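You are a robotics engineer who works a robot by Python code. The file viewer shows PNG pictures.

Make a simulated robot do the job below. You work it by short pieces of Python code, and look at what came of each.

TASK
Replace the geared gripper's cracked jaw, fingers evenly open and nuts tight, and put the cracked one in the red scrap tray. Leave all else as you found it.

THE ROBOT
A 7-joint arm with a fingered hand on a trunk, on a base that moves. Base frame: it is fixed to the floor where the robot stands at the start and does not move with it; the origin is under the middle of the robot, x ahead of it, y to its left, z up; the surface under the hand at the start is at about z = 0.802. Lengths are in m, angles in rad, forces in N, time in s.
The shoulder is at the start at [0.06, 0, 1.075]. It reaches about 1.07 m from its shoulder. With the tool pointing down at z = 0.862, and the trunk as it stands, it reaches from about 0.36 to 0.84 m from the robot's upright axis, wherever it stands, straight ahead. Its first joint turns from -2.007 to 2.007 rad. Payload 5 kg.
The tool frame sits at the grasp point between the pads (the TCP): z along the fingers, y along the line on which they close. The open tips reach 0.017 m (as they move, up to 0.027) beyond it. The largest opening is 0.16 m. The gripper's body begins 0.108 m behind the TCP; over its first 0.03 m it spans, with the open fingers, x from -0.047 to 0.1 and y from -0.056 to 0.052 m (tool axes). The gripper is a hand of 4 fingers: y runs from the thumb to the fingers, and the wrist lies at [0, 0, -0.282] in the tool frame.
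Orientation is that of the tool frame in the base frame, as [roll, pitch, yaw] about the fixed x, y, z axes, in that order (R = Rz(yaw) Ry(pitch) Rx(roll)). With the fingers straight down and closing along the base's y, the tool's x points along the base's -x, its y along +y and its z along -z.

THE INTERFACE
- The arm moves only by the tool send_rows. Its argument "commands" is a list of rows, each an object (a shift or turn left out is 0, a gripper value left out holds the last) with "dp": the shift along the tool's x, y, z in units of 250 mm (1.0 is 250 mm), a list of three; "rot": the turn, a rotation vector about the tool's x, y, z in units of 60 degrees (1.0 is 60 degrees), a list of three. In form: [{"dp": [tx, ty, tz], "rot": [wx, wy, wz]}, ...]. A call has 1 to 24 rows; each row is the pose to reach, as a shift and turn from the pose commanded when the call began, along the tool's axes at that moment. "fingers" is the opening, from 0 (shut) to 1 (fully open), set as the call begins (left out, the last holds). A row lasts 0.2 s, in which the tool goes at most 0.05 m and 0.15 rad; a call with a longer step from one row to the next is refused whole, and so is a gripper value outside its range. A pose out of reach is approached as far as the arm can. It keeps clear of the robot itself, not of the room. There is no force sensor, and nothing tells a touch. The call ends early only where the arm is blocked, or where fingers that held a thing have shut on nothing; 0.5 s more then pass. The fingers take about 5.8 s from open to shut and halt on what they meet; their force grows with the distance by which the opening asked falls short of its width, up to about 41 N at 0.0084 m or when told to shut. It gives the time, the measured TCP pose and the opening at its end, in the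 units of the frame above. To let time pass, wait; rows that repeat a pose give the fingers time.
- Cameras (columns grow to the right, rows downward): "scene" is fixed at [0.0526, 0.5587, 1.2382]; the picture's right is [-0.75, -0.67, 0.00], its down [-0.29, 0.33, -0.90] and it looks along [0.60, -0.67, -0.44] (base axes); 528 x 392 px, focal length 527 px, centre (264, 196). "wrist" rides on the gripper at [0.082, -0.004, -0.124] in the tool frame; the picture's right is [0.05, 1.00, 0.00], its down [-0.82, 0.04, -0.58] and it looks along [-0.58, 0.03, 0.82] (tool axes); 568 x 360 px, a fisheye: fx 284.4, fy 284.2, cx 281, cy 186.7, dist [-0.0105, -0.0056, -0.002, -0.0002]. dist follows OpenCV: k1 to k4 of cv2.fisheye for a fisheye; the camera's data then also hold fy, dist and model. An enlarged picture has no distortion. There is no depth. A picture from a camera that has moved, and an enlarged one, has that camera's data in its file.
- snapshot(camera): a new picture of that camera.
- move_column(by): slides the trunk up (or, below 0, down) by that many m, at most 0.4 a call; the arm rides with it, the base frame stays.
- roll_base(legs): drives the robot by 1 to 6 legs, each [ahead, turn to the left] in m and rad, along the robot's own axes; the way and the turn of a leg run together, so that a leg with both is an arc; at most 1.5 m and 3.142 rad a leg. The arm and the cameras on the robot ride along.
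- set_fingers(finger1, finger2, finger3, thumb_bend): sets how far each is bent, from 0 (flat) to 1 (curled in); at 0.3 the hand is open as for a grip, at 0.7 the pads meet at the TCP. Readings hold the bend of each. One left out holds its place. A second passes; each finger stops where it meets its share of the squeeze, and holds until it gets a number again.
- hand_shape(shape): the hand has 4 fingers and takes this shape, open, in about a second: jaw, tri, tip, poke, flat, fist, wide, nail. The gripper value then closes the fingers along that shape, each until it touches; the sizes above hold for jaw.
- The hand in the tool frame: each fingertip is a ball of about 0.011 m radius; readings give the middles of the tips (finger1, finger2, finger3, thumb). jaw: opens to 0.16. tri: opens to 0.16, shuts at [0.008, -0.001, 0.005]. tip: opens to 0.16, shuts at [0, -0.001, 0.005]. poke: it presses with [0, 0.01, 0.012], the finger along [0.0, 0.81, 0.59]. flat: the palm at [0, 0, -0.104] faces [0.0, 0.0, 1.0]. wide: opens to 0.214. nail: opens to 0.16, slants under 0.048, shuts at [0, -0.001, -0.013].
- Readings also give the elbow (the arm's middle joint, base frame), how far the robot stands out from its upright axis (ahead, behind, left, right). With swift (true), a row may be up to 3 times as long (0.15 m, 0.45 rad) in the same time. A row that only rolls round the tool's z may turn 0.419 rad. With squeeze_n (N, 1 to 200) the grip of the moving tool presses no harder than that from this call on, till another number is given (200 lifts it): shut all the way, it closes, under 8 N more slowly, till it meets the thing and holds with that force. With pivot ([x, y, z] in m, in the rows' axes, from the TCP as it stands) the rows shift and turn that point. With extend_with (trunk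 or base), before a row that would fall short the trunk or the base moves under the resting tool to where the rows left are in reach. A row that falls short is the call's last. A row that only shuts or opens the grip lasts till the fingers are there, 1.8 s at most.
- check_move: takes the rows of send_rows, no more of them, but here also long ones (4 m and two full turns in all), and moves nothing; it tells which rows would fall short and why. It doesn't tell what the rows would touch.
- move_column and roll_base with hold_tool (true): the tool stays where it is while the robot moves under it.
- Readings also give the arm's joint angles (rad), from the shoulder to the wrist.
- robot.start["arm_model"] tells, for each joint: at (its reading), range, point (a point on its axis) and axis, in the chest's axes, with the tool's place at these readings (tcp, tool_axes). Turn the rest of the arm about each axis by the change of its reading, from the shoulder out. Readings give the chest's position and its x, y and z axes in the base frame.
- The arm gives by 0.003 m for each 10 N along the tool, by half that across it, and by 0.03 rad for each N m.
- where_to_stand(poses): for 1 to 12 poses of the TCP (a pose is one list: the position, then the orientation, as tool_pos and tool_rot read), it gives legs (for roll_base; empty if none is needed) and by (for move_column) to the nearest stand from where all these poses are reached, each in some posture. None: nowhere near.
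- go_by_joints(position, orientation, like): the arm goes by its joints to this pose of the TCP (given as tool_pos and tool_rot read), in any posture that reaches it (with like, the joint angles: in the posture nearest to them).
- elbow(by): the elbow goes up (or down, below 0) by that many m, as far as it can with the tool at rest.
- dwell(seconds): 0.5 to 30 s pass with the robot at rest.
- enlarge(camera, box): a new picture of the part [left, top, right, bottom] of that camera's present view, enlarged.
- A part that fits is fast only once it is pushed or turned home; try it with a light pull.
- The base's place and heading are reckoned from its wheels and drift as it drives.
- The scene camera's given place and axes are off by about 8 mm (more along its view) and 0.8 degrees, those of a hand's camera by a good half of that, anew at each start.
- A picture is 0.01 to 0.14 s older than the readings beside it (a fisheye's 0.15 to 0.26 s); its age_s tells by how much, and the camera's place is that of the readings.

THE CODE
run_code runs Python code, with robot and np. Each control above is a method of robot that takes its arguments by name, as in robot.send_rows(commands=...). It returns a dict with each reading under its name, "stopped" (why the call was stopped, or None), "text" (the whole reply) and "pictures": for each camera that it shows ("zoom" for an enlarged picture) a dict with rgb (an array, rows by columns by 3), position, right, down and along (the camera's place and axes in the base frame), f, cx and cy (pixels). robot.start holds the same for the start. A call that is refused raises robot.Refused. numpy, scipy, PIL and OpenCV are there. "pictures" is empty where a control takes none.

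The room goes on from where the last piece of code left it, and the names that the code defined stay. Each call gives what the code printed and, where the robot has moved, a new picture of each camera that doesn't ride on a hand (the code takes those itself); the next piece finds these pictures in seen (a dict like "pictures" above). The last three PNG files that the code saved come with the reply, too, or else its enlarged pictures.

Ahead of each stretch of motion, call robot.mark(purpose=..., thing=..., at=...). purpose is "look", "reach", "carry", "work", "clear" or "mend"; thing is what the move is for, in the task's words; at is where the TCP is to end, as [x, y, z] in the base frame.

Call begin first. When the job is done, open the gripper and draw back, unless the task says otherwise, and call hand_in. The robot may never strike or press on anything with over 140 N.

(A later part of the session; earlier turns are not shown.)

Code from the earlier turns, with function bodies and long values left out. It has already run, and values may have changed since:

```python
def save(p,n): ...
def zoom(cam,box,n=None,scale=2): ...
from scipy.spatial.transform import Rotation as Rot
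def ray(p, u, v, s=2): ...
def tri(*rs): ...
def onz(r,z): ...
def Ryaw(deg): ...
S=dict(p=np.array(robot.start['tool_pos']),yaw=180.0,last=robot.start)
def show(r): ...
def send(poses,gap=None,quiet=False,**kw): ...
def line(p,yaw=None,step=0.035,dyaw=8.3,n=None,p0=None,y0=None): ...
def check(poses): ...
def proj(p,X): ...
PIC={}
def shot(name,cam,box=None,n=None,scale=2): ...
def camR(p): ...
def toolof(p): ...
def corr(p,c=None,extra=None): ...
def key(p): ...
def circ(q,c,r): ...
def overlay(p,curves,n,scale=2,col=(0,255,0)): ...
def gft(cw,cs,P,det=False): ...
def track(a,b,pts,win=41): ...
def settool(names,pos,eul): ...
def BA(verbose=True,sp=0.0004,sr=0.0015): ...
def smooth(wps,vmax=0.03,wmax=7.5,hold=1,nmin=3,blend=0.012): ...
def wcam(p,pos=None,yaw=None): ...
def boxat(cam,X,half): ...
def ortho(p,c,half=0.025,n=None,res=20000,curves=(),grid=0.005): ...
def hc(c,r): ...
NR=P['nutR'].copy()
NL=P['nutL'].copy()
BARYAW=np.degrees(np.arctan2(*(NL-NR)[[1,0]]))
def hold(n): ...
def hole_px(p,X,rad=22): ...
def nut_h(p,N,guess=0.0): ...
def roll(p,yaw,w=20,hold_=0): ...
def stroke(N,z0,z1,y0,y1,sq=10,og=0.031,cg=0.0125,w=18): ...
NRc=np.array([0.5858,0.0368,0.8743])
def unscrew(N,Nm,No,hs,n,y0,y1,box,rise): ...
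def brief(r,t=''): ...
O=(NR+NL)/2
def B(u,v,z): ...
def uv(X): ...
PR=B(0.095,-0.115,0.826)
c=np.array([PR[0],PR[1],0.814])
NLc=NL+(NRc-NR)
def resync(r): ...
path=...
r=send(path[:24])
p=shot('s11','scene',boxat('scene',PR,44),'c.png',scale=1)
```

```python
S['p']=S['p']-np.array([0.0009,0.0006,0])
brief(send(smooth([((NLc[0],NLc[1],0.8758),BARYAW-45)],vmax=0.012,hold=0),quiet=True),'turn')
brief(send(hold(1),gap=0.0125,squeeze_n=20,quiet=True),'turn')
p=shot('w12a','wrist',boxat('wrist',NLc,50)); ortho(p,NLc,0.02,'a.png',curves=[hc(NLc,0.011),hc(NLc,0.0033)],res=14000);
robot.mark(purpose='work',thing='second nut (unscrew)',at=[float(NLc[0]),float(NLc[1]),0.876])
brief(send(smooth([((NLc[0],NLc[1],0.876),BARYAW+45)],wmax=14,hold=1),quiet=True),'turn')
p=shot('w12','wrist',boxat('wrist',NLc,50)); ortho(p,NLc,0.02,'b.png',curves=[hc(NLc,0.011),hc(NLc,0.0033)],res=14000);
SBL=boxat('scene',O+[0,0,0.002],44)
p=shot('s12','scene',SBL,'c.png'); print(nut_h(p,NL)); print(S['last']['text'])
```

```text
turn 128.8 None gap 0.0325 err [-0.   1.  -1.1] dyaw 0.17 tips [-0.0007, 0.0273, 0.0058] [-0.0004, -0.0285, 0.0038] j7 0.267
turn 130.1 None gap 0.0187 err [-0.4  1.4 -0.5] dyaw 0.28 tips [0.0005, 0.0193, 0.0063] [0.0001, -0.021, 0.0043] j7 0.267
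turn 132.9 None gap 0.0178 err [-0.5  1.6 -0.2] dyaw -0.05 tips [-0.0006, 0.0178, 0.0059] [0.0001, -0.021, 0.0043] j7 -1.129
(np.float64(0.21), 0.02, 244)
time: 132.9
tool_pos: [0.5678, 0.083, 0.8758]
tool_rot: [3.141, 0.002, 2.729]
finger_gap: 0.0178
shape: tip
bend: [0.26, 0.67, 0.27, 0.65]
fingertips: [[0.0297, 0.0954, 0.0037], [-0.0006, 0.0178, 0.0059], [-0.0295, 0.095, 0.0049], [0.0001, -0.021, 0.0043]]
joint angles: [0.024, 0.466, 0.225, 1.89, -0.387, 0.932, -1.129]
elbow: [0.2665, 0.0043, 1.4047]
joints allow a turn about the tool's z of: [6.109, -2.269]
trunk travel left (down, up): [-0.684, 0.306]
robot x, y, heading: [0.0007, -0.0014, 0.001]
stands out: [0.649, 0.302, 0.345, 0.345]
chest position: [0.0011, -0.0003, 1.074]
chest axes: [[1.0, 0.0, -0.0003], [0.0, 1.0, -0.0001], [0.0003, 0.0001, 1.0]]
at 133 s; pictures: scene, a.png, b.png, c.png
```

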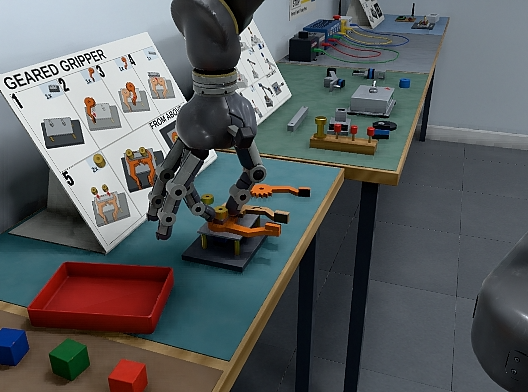

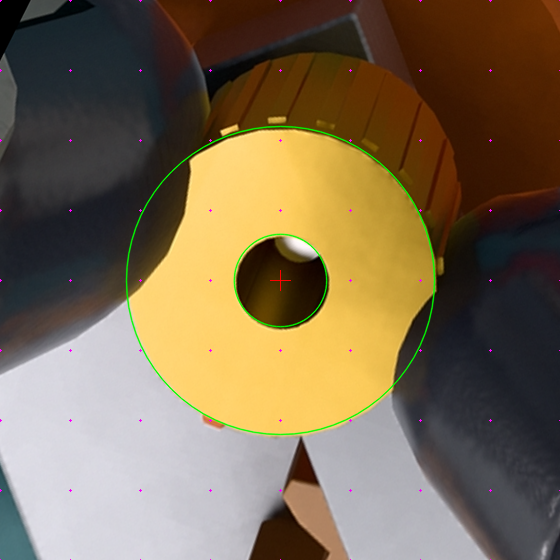

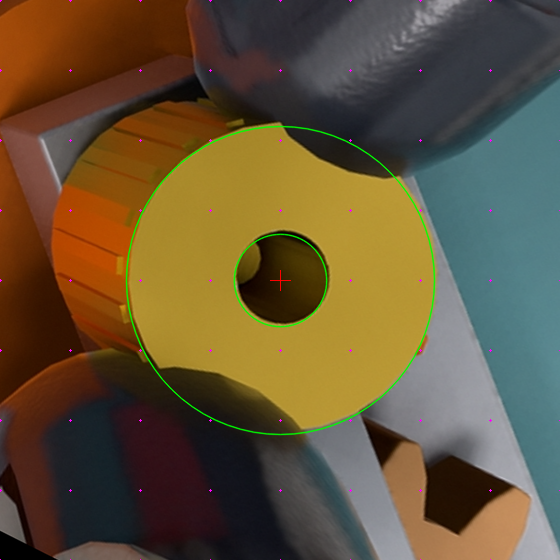

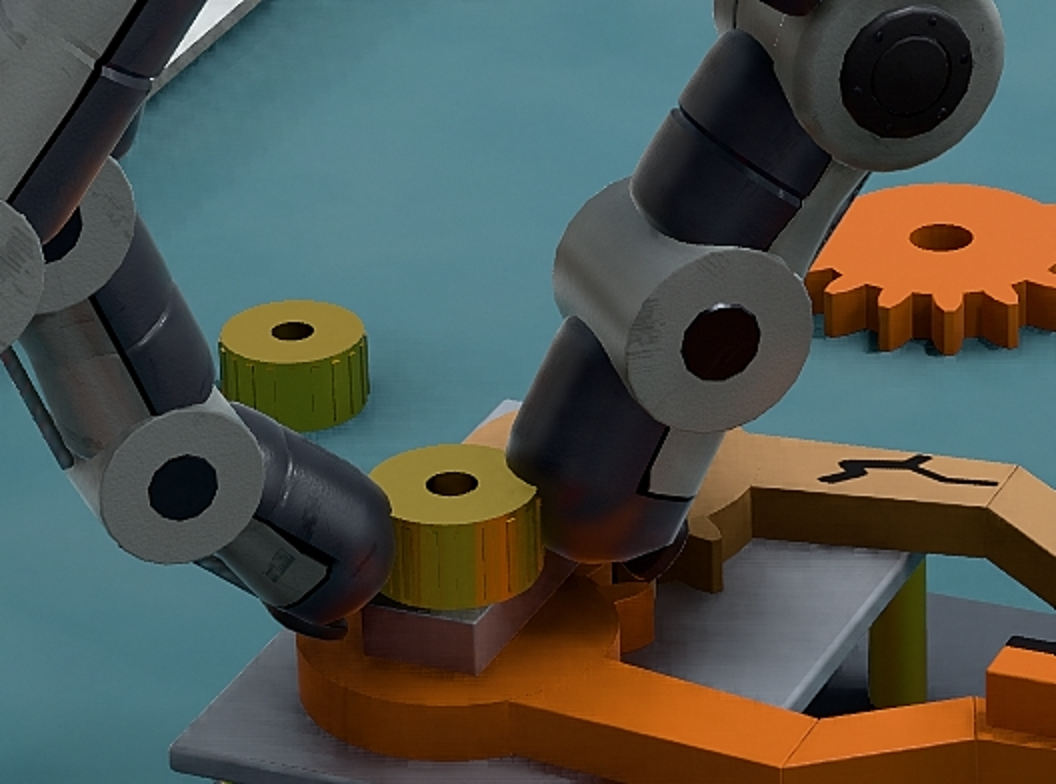

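```python
ZH=0.8817
print(check([((NLc[0],NLc[1],ZH),y) for y in (60,-30,-110)])['text'])
def rollp(p,yaw,w=22,rise_first=False):
    n=int(np.ceil(abs(yaw-S['yaw'])/w+1.6)); ww=np.ones(n); ww[0]=0.6; ww[-2]=0.6; ww[-1]=0.2; s=np.cumsum(ww)/ww.sum()
    p=np.array(p,float); out=[]
    for i,x in enumerate(s):
        f=min(1,(i+1)/2) if rise_first else x
        out.append((S['p']+(p-S['p'])*f,S['yaw']+(yaw-S['yaw'])*x))
    return out
brief(send(hold(1),gap=0.031,quiet=True),'turn')
top=np.array([NLc[0],NLc[1],ZH])
y0=S['yaw']; path=[(S['p']+[0,0,0.003],y0-5),(top,y0-13)]
ys=np.linspace(y0-13,-95,12)[1:]; path+=[(top,y) for y in ys]+[(top,-106),(top,-110)]
r=send(path); 
p=shot('w13','wrist',boxat('wrist',NLc,50)); ortho(p,NLc,0.02,'a.png',curves=[hc(NLc,0.011),hc(NLc,0.0033)],res=14000);
p=shot('s13','scene',SBL,'c.png'); print(nut_h(p,NL))
```

```text
every row is in reach
fingertips at the last pose, as now bent (base frame): [[0.468, 0.087, 0.879], [0.551, 0.088, 0.876], [0.489, 0.143, 0.878], [0.588, 0.075, 0.878]]
turn 134.8 None gap 0.0321 err [0.3 0.9 1. ] dyaw -0.05 tips [0.0002, 0.0243, 0.0054] [-0.0003, -0.0276, 0.0039] j7 -1.129
{'time': 138.3, 'stopped': None, 'tool_pos': [0.5677, 0.0816, 0.8832], 'tool_rot': [3.14, 0.0, -1.921], 'finger_gap': 0.0321, 'fingertips': [[0.0305, 0.125, -0.0146], [-0.0003, 0.026, 0.0059], [-0.0304, 0.1248, -0.014], [-0.0003, -0.0276, 0.0039]], 'bend': [0.01, 0.63, 0.01, 0.62], 'joint angles': [-0.869, 0.634, -0.909, 1.885, 0.328, 1.093, 2.861]}
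 cmd [0.5683 0.0814 0.8817] -110.0  err mm [-0.614   0.1988  1.5   ]
None
at 138 s; pictures: scene, a.png, c.png
```

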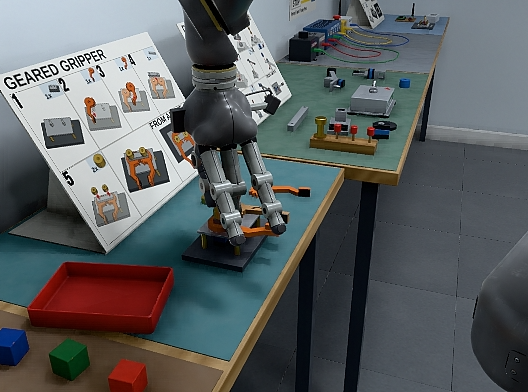

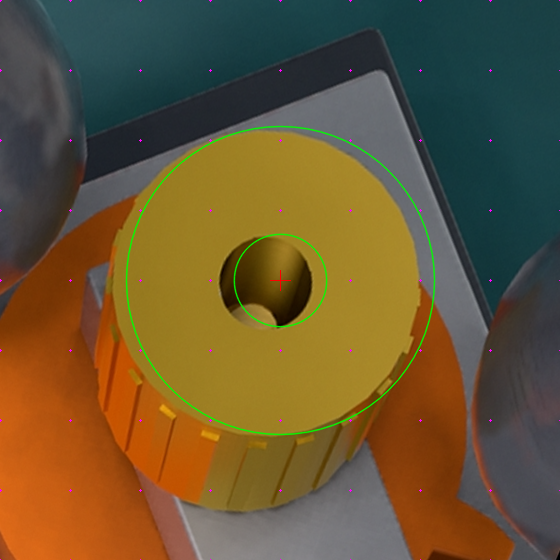

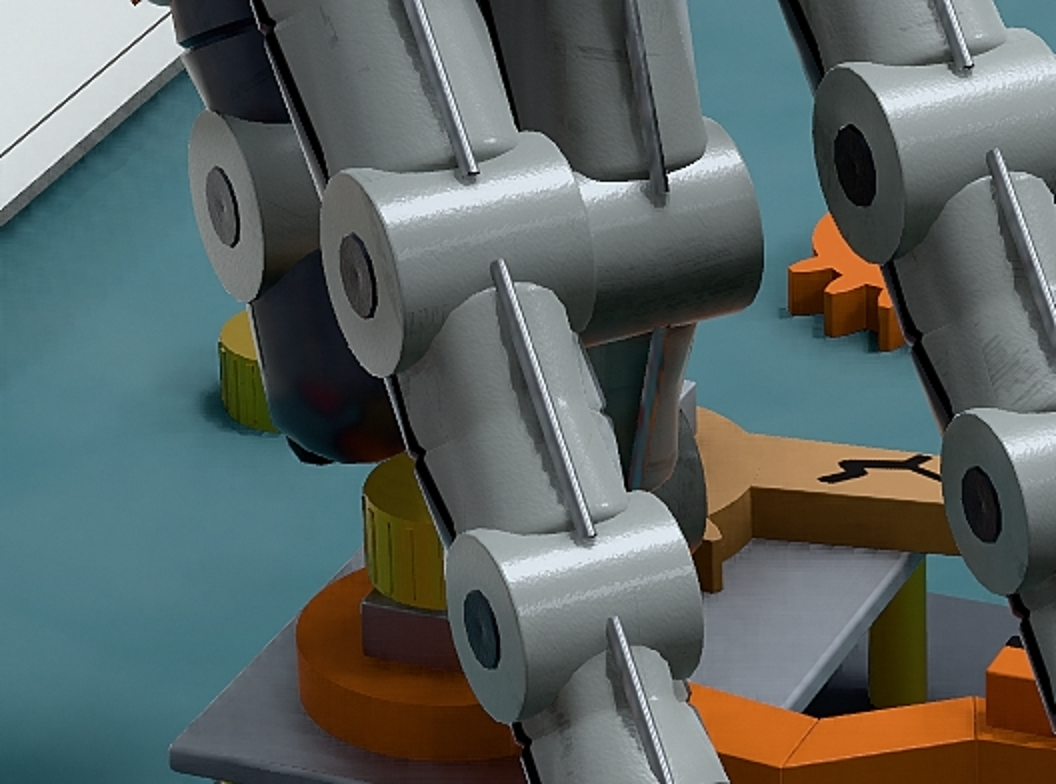

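```python
ZH=0.881
r=send([(np.array([NLc[0]-0.0006,NLc[1],ZH]),-110)]*4,gap=0.012,squeeze_n=10)
p=shot('w14','wrist',boxat('wrist',NLc,50),'b.png'); ortho(p,NLc,0.02,'a.png',curves=[hc(NLc,0.011),hc(NLc,0.0033)],res=14000);
p=shot('s14','scene',SBL,'c.png',scale=1)
```

```text
{'time': 140.4, 'stopped': None, 'tool_pos': [0.5672, 0.0826, 0.8818], 'tool_rot': [3.14, 0.0, -1.923], 'finger_gap': 0.0196, 'fingertips': [[0.0303, 0.0962, 0.004], [0.0006, 0.0192, 0.0051], [-0.0294, 0.097, 0.0041], [-0.0006, -0.0194, 0.0034]], 'bend': [0.26, 0.67, 0.25, 0.65], 'joint angles': [-0.888, 0.648, -0.935, 1.888, 0.349, 1.101, 2.84]}
 cmd [0.5677 0.0814 0.881 ] -110.0  err mm [-0.514   1.1988  0.8   ]
at 140 s; pictures: scene, b.png, a.png, c.png
```

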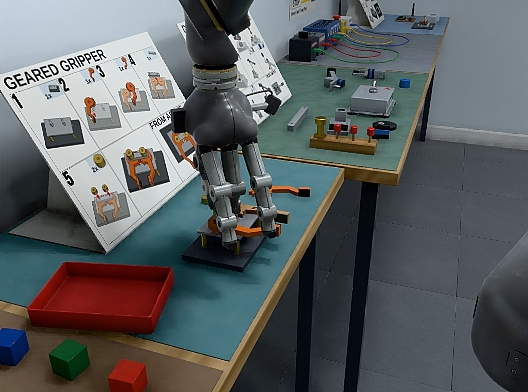

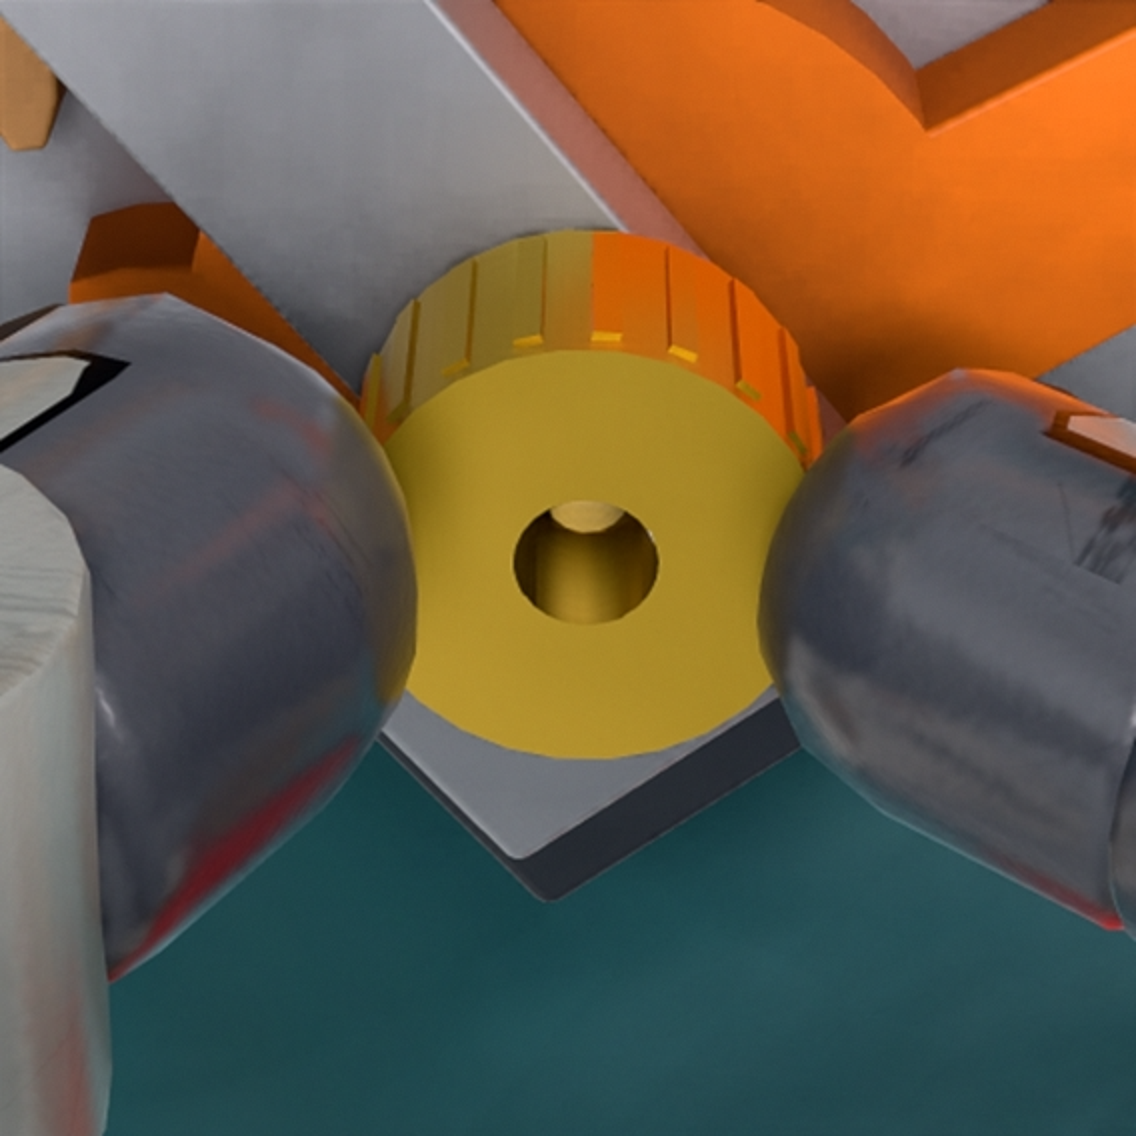

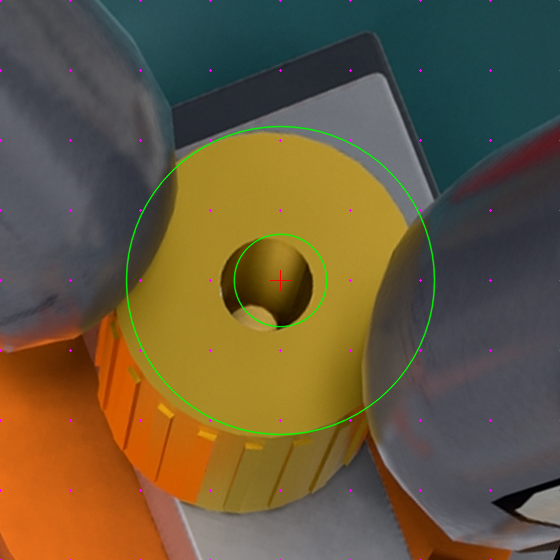

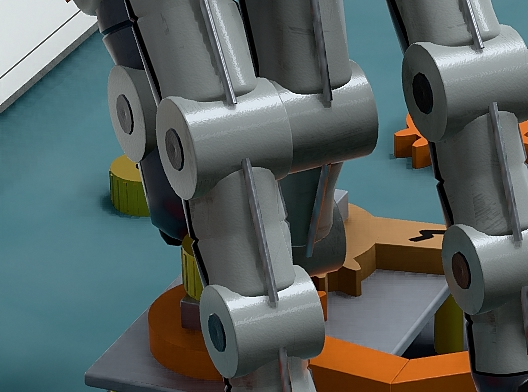

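```python
r=send(rollp((NLc[0]-0.0002,NLc[1],ZH+0.0008),240,w=18))
p=shot('w15','wrist',boxat('wrist',NLc,50),'b.png',scale=1); ortho(p,NLc+[0,0,0.0012],0.02,'a.png',curves=[hc(NLc,0.011),hc(NLc,0.0033)],res=14000);
p=shot('s15','scene',SBL); print(nut_h(p,NL,0.001))
overlay(p,[hc(NL+[0,0,0.0012],0.011),hc(NL+[0,0,0.0012-0.012],0.011)],'c.png')
```

```text
{'time': 145.1, 'stopped': None, 'tool_pos': [0.5688, 0.082, 0.8839], 'tool_rot': [3.139, 0.001, -2.092], 'finger_gap': 0.0193, 'fingertips': [[0.0291, 0.1028, 0.0008], [0.0006, 0.0192, 0.0051], [-0.0305, 0.1024, 0.0006], [-0.0006, -0.0194, 0.0034]], 'bend': [0.2, 0.67, 0.2, 0.65], 'joint angles': [0.225, 0.489, 0.473, 1.885, -0.55, 0.977, -2.485]}
 cmd [0.5681 0.0814 0.8818] 240.0  err mm [0.686  0.5988 2.1   ]
None
at 145 s; pictures: scene, b.png, a.png, c.png
```

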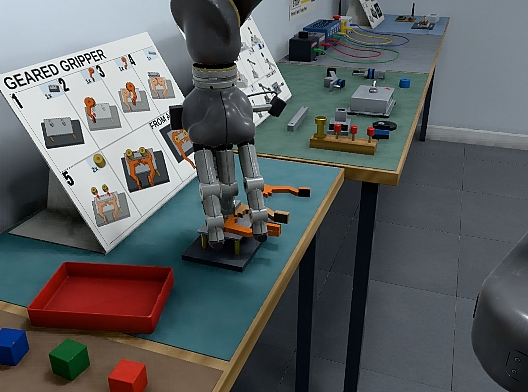

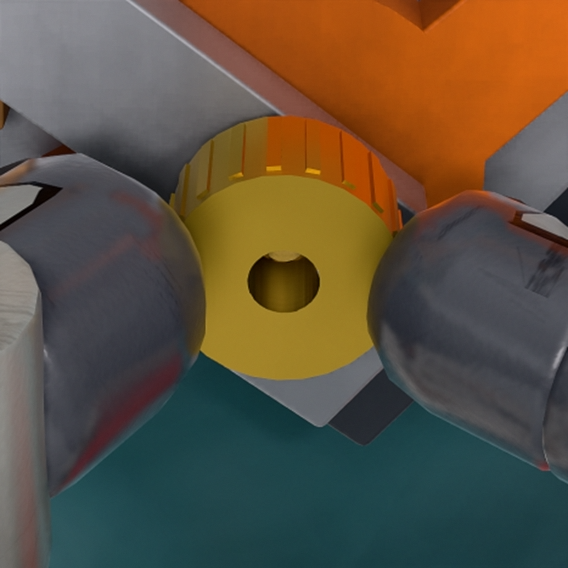

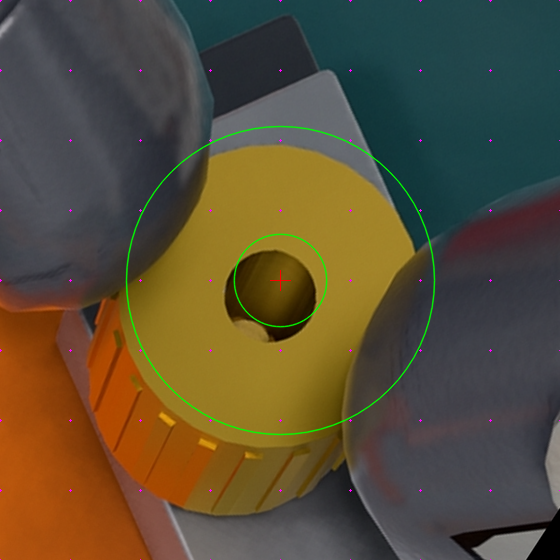

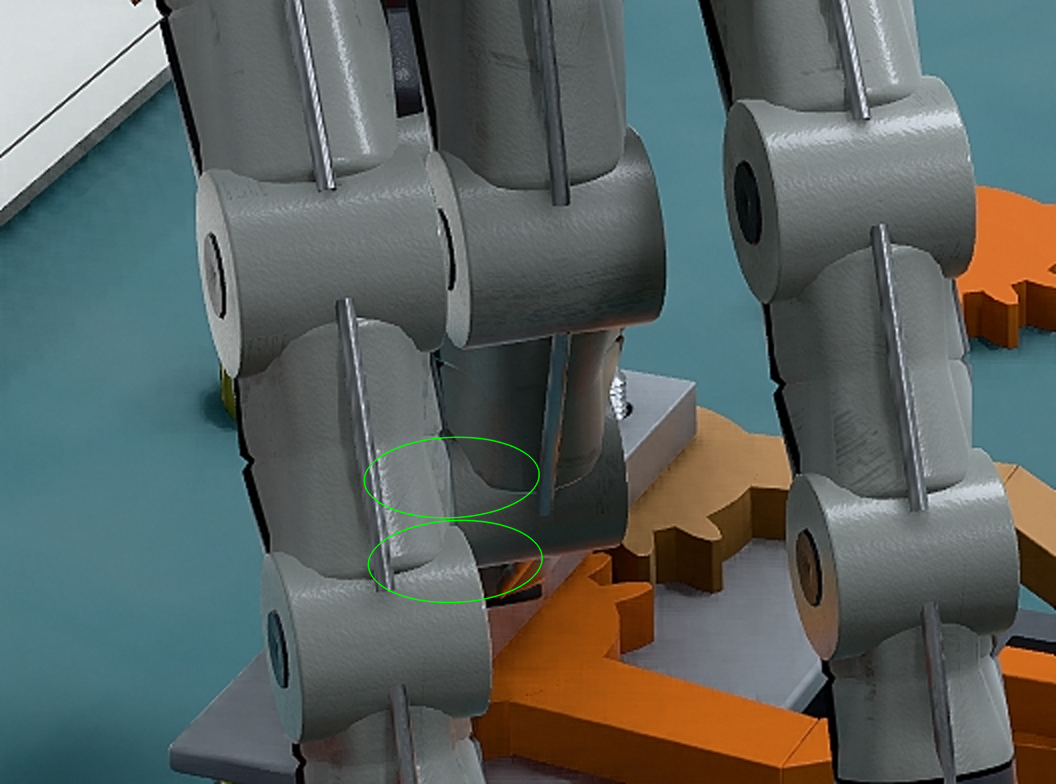

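```python
def longstroke(N,z0,z1,y0,y1,sq=10):
    for f in (lambda:send(hold(1),gap=0.031,quiet=True),lambda:send(rollp((N[0]-0.0004,N[1],z0),y0,w=23,rise_first=True),quiet=True),lambda:send(hold(1),gap=0.012,squeeze_n=sq,quiet=True),lambda:send(rollp((N[0]-0.0002,N[1],z1),y1,w=20),quiet=True)):
        r=f(); brief(r,'turn')
        if r['stopped']: raise RuntimeError('stopped')
longstroke(NLc,0.881,0.882,-115,250)
p=shot('w16','wrist',boxat('wrist',NLc,50),'a.png',scale=1)
longstroke(NLc,0.8815,0.8825,-115,250)
p=shot('w17','wrist',boxat('wrist',NLc,50),'b.png',scale=1)
p=shot('s17','scene',SBL)
overlay(p,[hc(NL+[0,0,0.0032],0.011),hc(NL+[0,0,0.0032-0.012],0.011)],'c.png')
```

```text
turn 146.6 None gap 0.0297 err [-0.   1.6  2.3] dyaw 0.08 tips [0.0006, 0.0259, 0.0076] [0.0, -0.0281, 0.0039] j7 -2.484
turn 150.7 None gap 0.0296 err [-0.4  1.4  1.1] dyaw -0.11 tips [0.0006, 0.0259, 0.0076] [0.0, -0.0281, 0.0039] j7 2.827
turn 152.0 None gap 0.0171 err [-0.6  1.6  0.8] dyaw 0.12 tips [0.0, 0.0185, 0.0059] [0.0002, -0.021, 0.0041] j7 2.826
turn 156.4 None gap 0.0167 err [0.8 1.2 0.3] dyaw 0.34 tips [0.0, 0.0185, 0.0059] [0.0002, -0.021, 0.0041] j7 -2.681
turn 157.9 None gap 0.0313 err [1.1 1.2 0.3] dyaw 0.05 tips [-0.0003, 0.0253, 0.0056] [0.0003, -0.0273, 0.0038] j7 -2.677
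turn 162.0 None gap 0.0314 err [0.7 1.4 1.2] dyaw -0.28 tips [-0.0003, 0.0253, 0.0056] [0.0003, -0.0273, 0.0038] j7 2.803
turn 163.5 None gap 0.0178 err [0.7 1.5 0.8] dyaw 0.01 tips [-0.0002, 0.0165, 0.006] [0.0002, -0.0203, 0.0028] j7 2.801
turn 167.8 None gap 0.0172 err [-0.   0.4  1.5] dyaw 0.11 tips [0.0008, 0.0185, 0.006] [-0.0009, -0.0194, 0.003] j7 -2.69
at 168 s; pictures: scene, a.png, b.png, c.png
```

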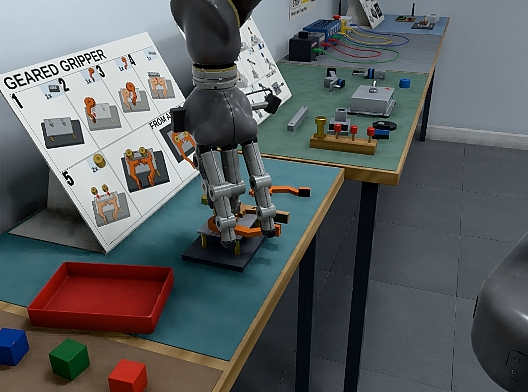

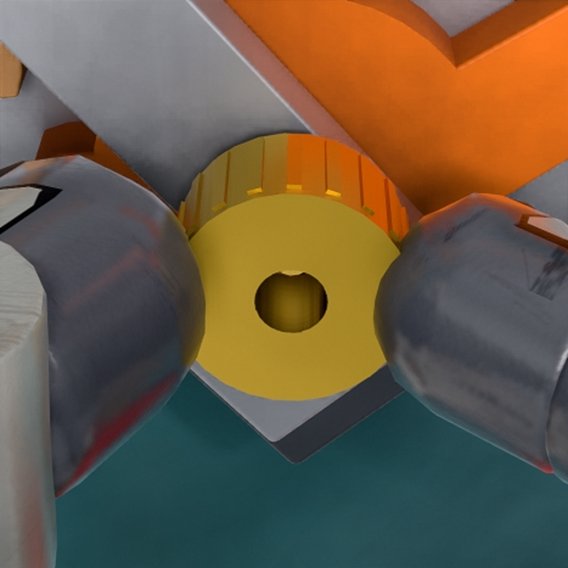

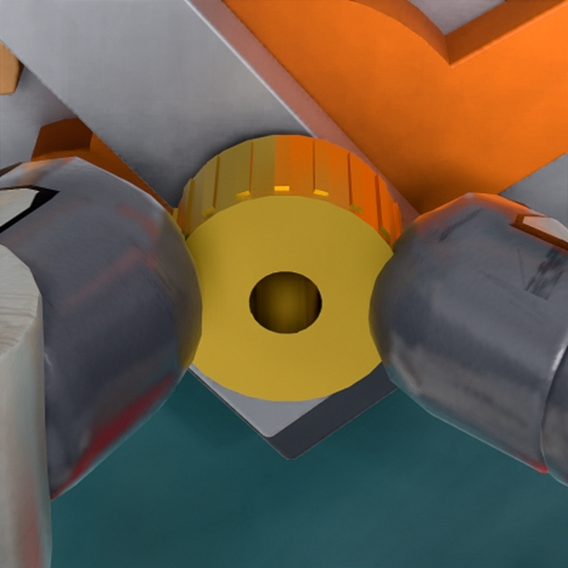

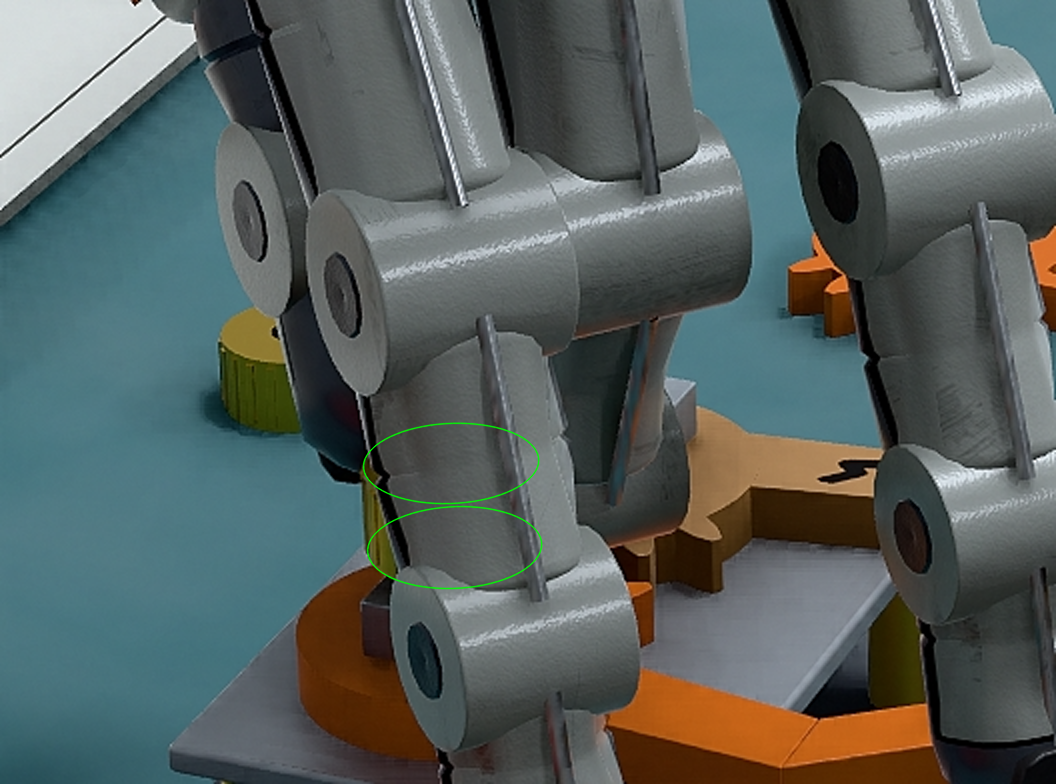

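```python
longstroke(NLc,0.8815,0.8842,-122,262,sq=12)
p=shot('w18','wrist',boxat('wrist',NLc,50),'b.png',scale=1)
p=shot('s18','scene',SBL)
overlay(p,[hc(NL+[0,0,0.0042],0.011),hc(NL+[0,0,0.0042-0.012],0.011)],'c.png')
```

```text
turn 169.3 None gap 0.0303 err [0.1 0.4 1.4] dyaw -0.18 tips [-0.0002, 0.0256, 0.0073] [0.0001, -0.0286, 0.0044] j7 -2.688
turn 173.4 None gap 0.0305 err [-0.4  0.3  0. ] dyaw -0.1 tips [-0.0002, 0.0256, 0.0073] [0.0001, -0.0286, 0.0044] j7 2.822
turn 174.9 None gap 0.0178 err [0.3 2.1 0.5] dyaw 0.19 tips [0.0, 0.0173, 0.0055] [-0.0002, -0.0211, 0.0029] j7 2.82
turn 179.8 None gap 0.0173 err [-0.2 -0.2  1.6] dyaw 0.08 tips [0.0, 0.0173, 0.0055] [-0.0002, -0.0211, 0.0029] j7 -2.911
at 180 s; pictures: scene, b.png, c.png
```

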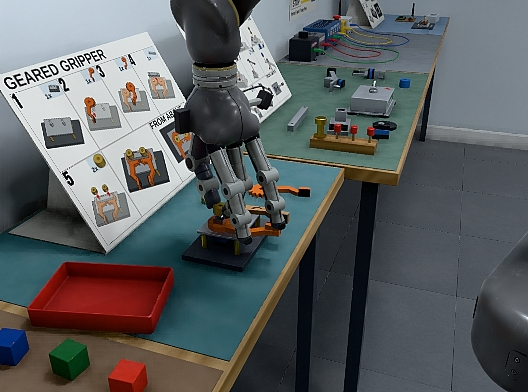

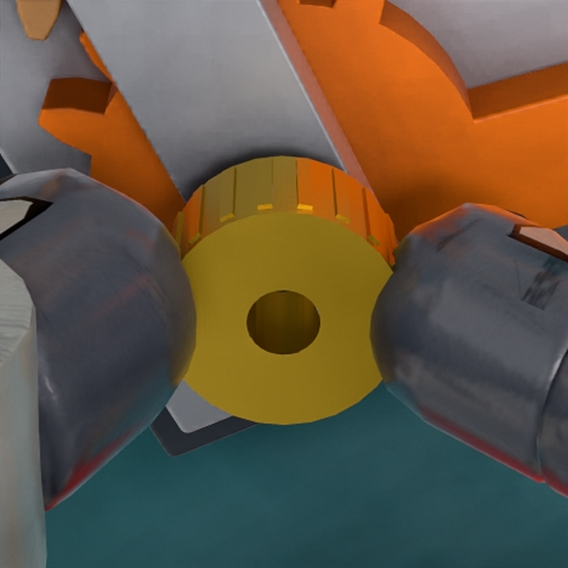

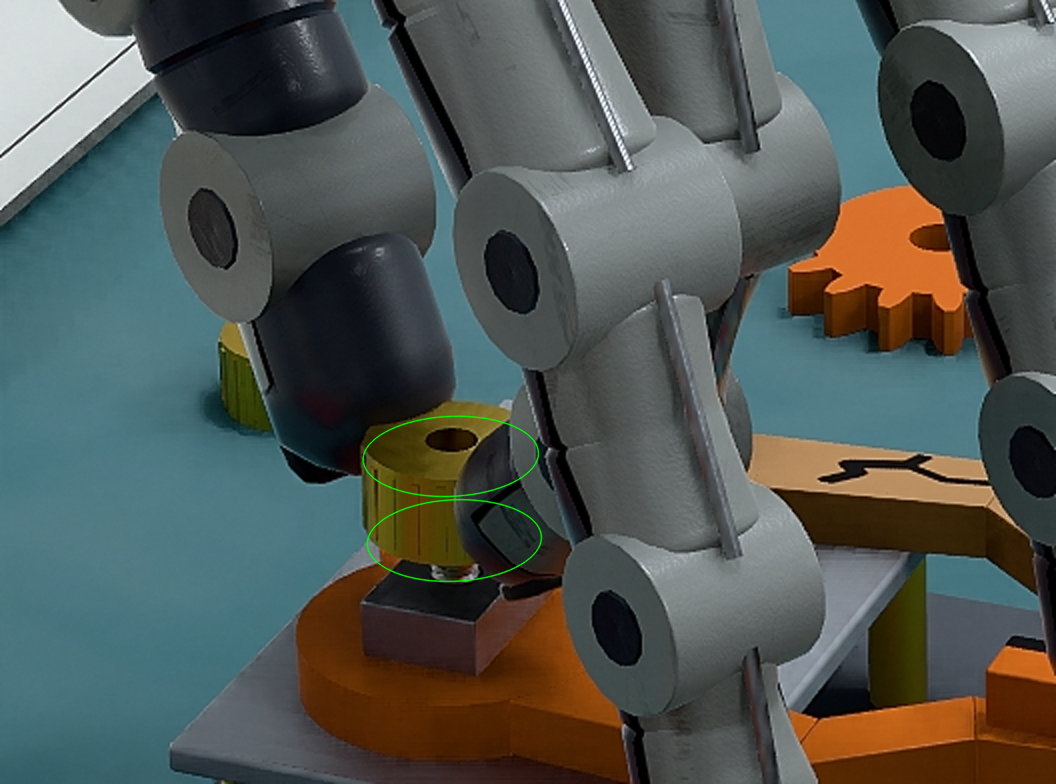

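```python
PL=B(0.095,-0.032,0.82)
robot.mark(purpose='carry',thing='second nut, to the mat',at=PL.tolist())
path=smooth([((S['p'][0],S['p'][1],0.915),S['yaw']),(B(0.09,-0.028,0.90),BARYAW+93),((PL[0],PL[1],0.832),BARYAW+90)],vmax=0.022,hold=0,blend=0.018)
path+=line((PL[0],PL[1],0.8188),BARYAW+90,p0=path[-1][0],y0=BARYAW+90,n=3)
r=send(path)
if not r['stopped']:
    p=shot('w19a','wrist',boxat('wrist',S['p'],50),'a.png',scale=1)
    robot.mark(purpose='clear',thing='second nut',at=PL.tolist())
    r=send([(np.array([PL[0],PL[1],0.8203]),S['yaw'])]*4,gap=0.031)
    p=shot('s19','scene',boxat('scene',PL,44),'c.png')
    p=shot('w19','wrist',boxat('wrist',S['p'],50))
    c=np.array([PL[0],PL[1],0.814]); ortho(p,c,0.02,'b.png',curves=[hc(c,0.011),hc(c,0.0033)],res=14000);
```

```text
{'time': 183.2, 'stopped': None, 'tool_pos': [0.6768, 0.065, 0.8199], 'tool_rot': [3.14, -0.001, -2.764], 'finger_gap': 0.0171, 'fingertips': [[0.0295, 0.0954, 0.0044], [0.0, 0.0173, 0.0055], [-0.03, 0.0943, 0.0049], [-0.0002, -0.0211, 0.0029]], 'bend': [0.27, 0.67, 0.27, 0.65], 'joint angles': [-0.014, 0.77, 0.131, 1.511, -0.389, 1.016, -2.033]}
 cmd [0.6775 0.064  0.8188] 201.40774364534315  err mm [-0.703   1.0475  1.1   ]
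{'time': 184.5, 'stopped': None, 'tool_pos': [0.6771, 0.0652, 0.8206], 'tool_rot': [3.14, -0.001, -2.764], 'finger_gap': 0.0307, 'fingertips': [[0.0298, 0.1207, -0.0112], [0.0, 0.0262, 0.0059], [-0.0302, 0.1214, -0.0117], [0.0, -0.0279, 0.0037]], 'bend': [0.05, 0.62, 0.05, 0.62], 'joint angles': [-0.012, 0.766, 0.133, 1.515, -0.389, 1.014, -2.035]}
 cmd [0.6775 0.064  0.8203] 201.40774364534315  err mm [-0.403   1.2475  0.3   ]
at 184 s; pictures: scene, a.png, c.png, b.png
```

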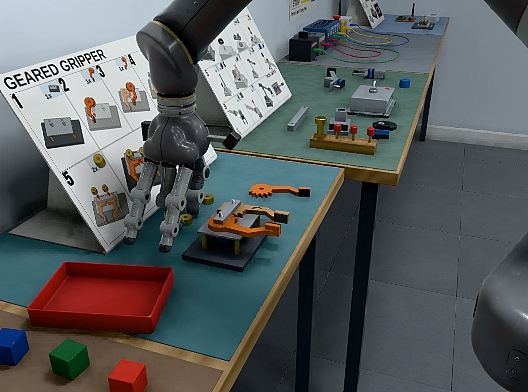

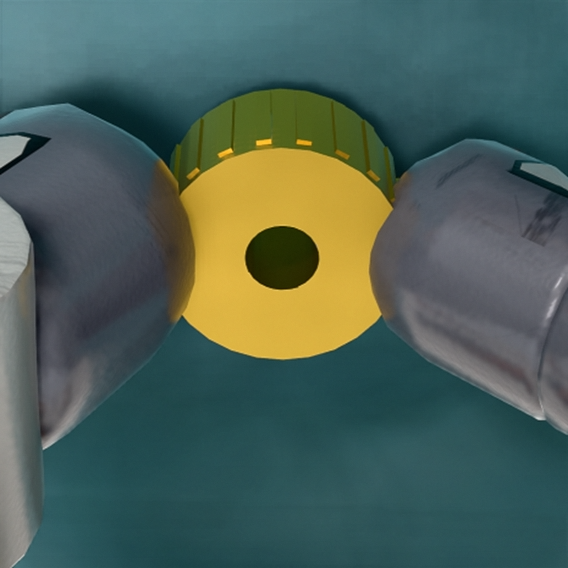

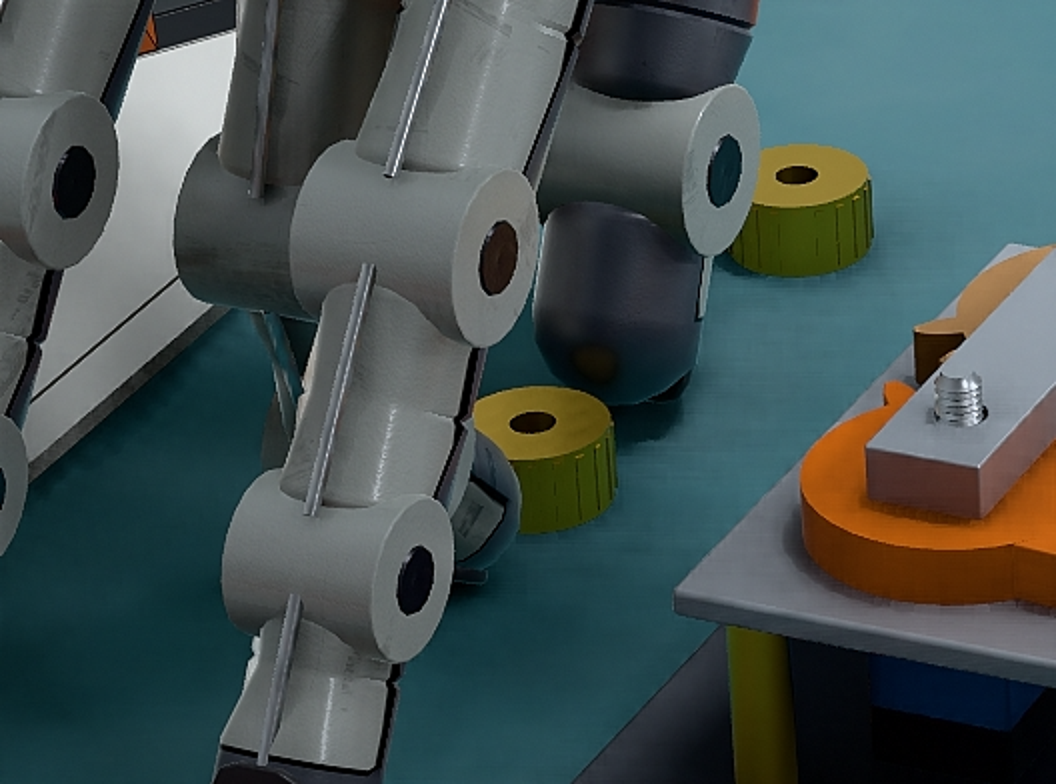

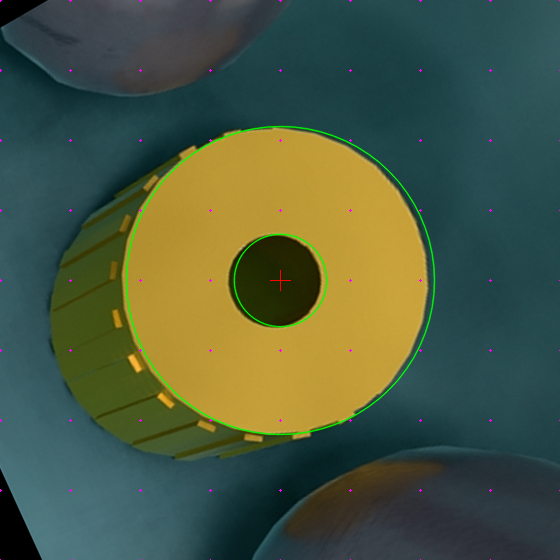

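```python
Oc=(NRc+NLc)/2
robot.mark(purpose='reach',thing='bar over the jaws',at=[float(Oc[0]),float(Oc[1]),0.858])
r=send(smooth([((PL[0],PL[1],0.87),S['yaw']),(B(0.07,-0.022,0.905),BARYAW+75)],vmax=0.025,hold=0,blend=0.02))
if not r['stopped']:
    r=robot.hand_shape(shape='nail'); show(r)
    r=send(smooth([((Oc[0],Oc[1],0.90),BARYAW+20),((Oc[0],Oc[1],0.892),BARYAW)],vmax=0.006,wmax=4,hold=2),gap=0.027)
    p=shot('s20','scene',boxat('scene',O+[0,0,0.015],55),'c.png')
    p=shot('w20','wrist',boxat('wrist',O-[0,0,0.012],80),'a.png')
```

```text
{'time': 186.1, 'stopped': None, 'tool_pos': [0.6508, 0.0648, 0.9063], 'tool_rot': [-3.141, -0.002, -3.031], 'finger_gap': 0.0309, 'fingertips': [[0.0302, 0.1243, -0.0154], [0.0, 0.0262, 0.0059], [-0.0298, 0.1252, -0.015], [0.0, -0.0279, 0.0037]], 'bend': [0.01, 0.62, 0.01, 0.62], 'joint angles': [-0.045, 0.586, 0.089, 1.583, -0.372, 1.141, -1.84]}
 cmd [0.6506 0.0641 0.905 ] 186.40774364534315  err mm [0.2222 0.6625 1.3   ]
{'time': 187.0, 'stopped': None, 'tool_pos': [0.6508, 0.0648, 0.9063], 'tool_rot': [-3.141, -0.002, -3.029], 'finger_gap': 0.1598, 'fingertips': [[0.0302, 0.1243, -0.0154], [-0.0012, 0.0886, 0.0065], [-0.0298, 0.1252, -0.015], [-0.0004, -0.089, 0.0068]], 'bend': [0.01, 0.31, 0.01, 0.31], 'joint angles': [-0.044, 0.588, 0.091, 1.583, -0.372, 1.141, -1.841]}
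{'time': 191.8, 'stopped': None, 'tool_pos': [0.5775, 0.0592, 0.8925], 'tool_rot': [3.142, -0.001, 1.946], 'finger_gap': 0.0265, 'fingertips': [[0.0302, 0.1243, -0.0154], [0.0007, 0.0248, -0.012], [-0.0298, 0.1252, -0.015], [-0.0005, -0.0265, -0.0139]], 'bend': [0.01, 0.69, 0.02, 0.54], 'joint angles': [-0.276, 0.45, -0.197, 1.861, -0.145, 0.983, -0.618]}
 cmd [0.5771 0.0591 0.892 ] 111.40774364534316  err mm [0.443  0.0994 0.5   ]
at 192 s; pictures: scene, c.png, a.png
```

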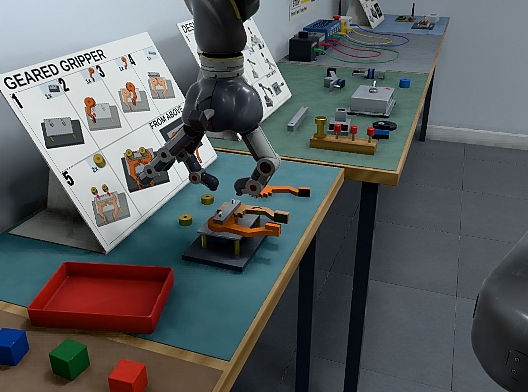

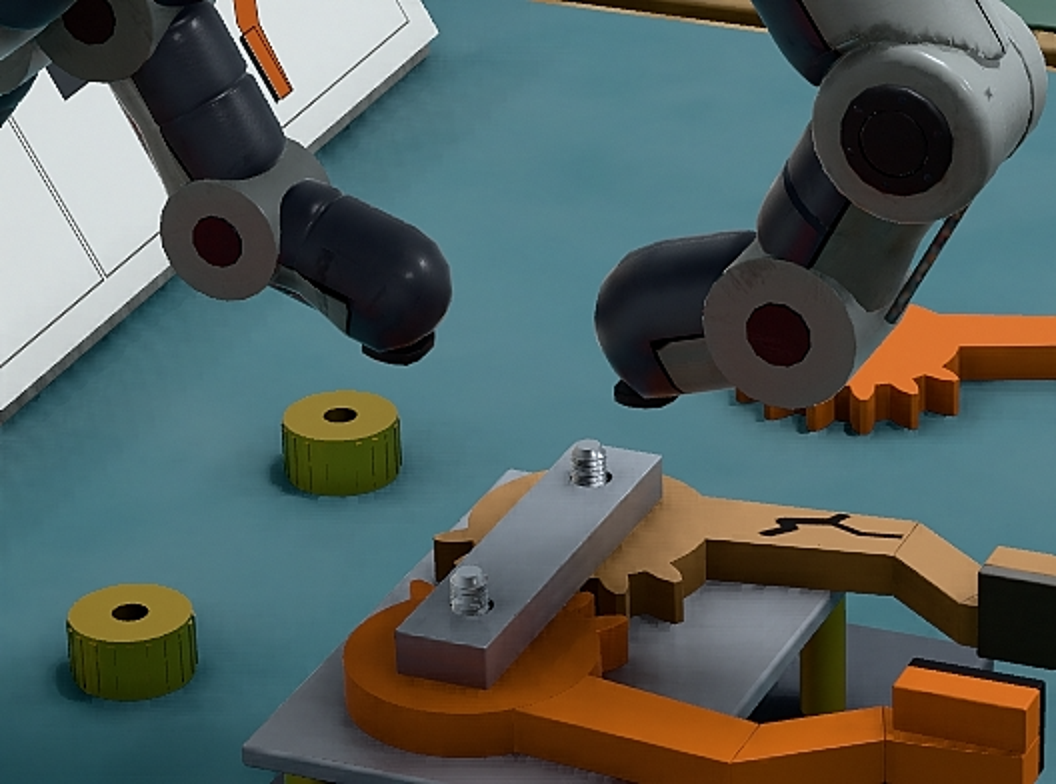

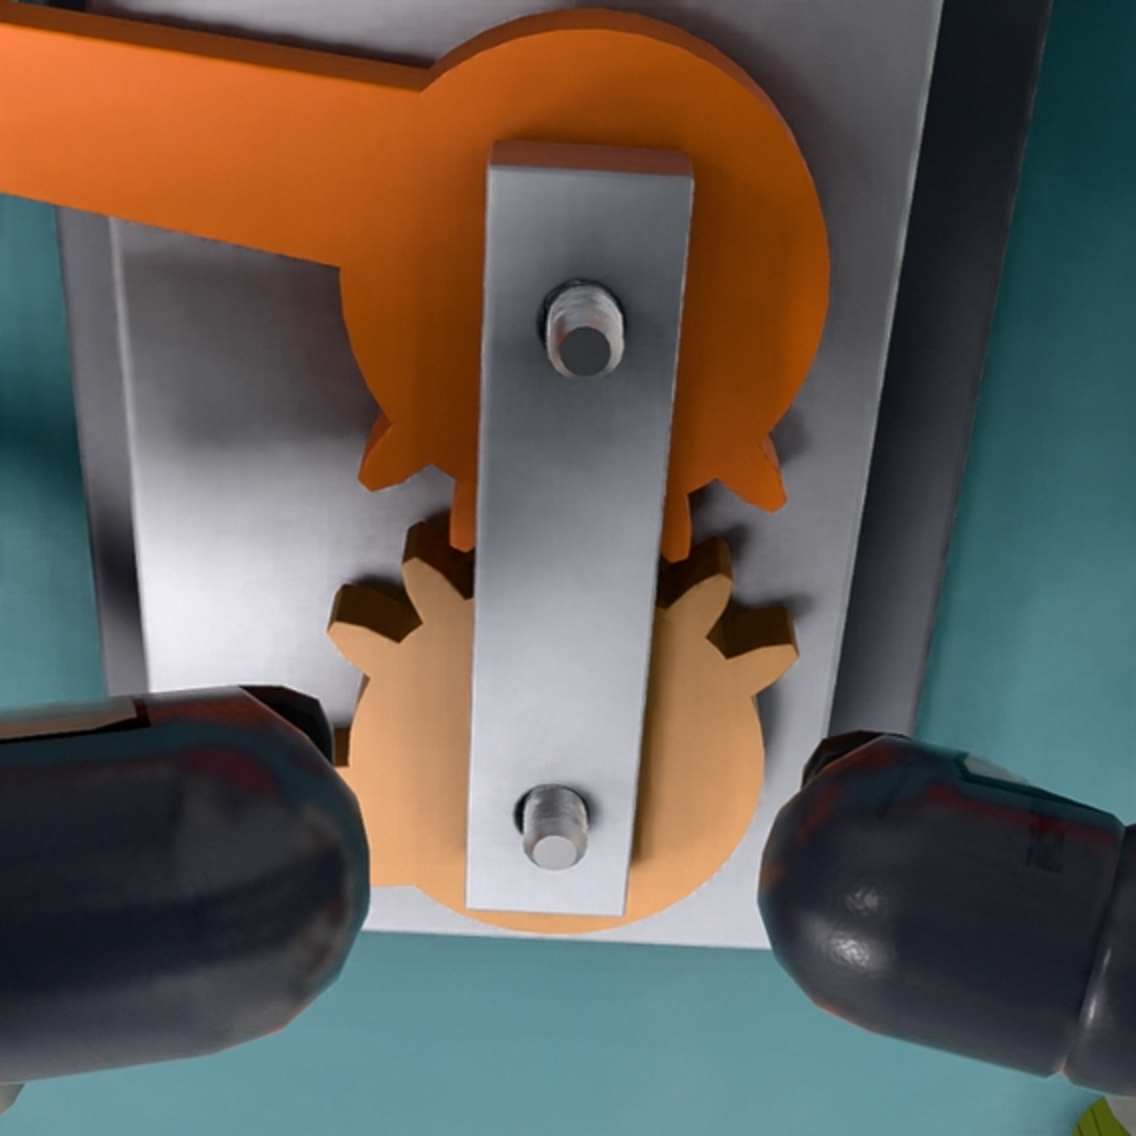

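```python
def intool(X,p=None):
    pos,y=(S['p'],S['yaw']) if p is None else p['cmd']; return Ryaw(y).T@(np.array(X)-pos)
def onplane(r,p0,n): o,d=r; return o+d*((np.array(p0)-o)@n)/(d@n)
Rt=Ryaw(S['yaw']); q=corr(PIC['s20'])
for n,(a,b,x) in dict(fn=(405,365,0.007),fn2=(434,347,0),tn=(640,408,0.008),tn2=(614,392,0),fb=(400,288,0),tb=(660,315,0),tk=(778,406,0.014)).items():
    print(n,intool(onplane(ray(q,a,b),S['p']+Rt[:,0]*x,Rt[:,0]))*1000)
qw=corr(wcam(PIC['w20']))
sL=tri(ray(q,468,570),ray(qw,585,350)); sR=tri(ray(q,588,444),ray(qw,555,851)); print(sL,sR)
for n,(a,b) in dict(L=(468,570),R=(588,444)).items():
    N=NL if n=='L' else NR; o,d=ray(q,a,b); t=((N-o)[:2]@d[:2])/(d[:2]@d[:2]); print(n,o+t*d,N)
for a,b in ((487,166),(694,178),(626,915),(467,908)): print(uv(onz(ray(qw,a,b),0.862))*1000)
c=np.array([O[0],O[1],0.854]); ortho(PIC['w20'],c,0.05,'a.png',res=11000,curves=[hc(NL,0.02),hc(NR,0.02)]);
p=shot('s20b','scene',boxat('scene',S['p']+[0,0,0.008],30),'c.png')
```

```text
fn [ 7.     18.0931 -2.14  ]
fn2 [ 0.     16.2047 -2.5234]
tn [  8.     -23.1817  -1.8781]
tn2 [  0.     -15.2718   0.2906]
fb [  0.      21.7915 -12.1271]
tb [  0.     -23.5603 -14.6237]
tk [ 14.     -48.986   -9.3372]
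(array([0.5683, 0.0821, 0.8689]), [0.00021862466299726475, 0.00021862466299720501]) (array([0.5856, 0.0377, 0.8689]), [0.00031607514646732614, 0.00031607514646716606])
L [0.5687 0.0814 0.8685] [0.5686 0.0814 0.8743]
R [0.5861 0.0368 0.8685] [0.5861 0.0368 0.8743]
[ -8.034   36.4514 862.    ]
[  7.8962  36.4269 862.    ]
[  7.6117 -34.7624 862.    ]
[ -8.1565 -34.7816 862.    ]
at 192 s; pictures: a.png, c.png
```

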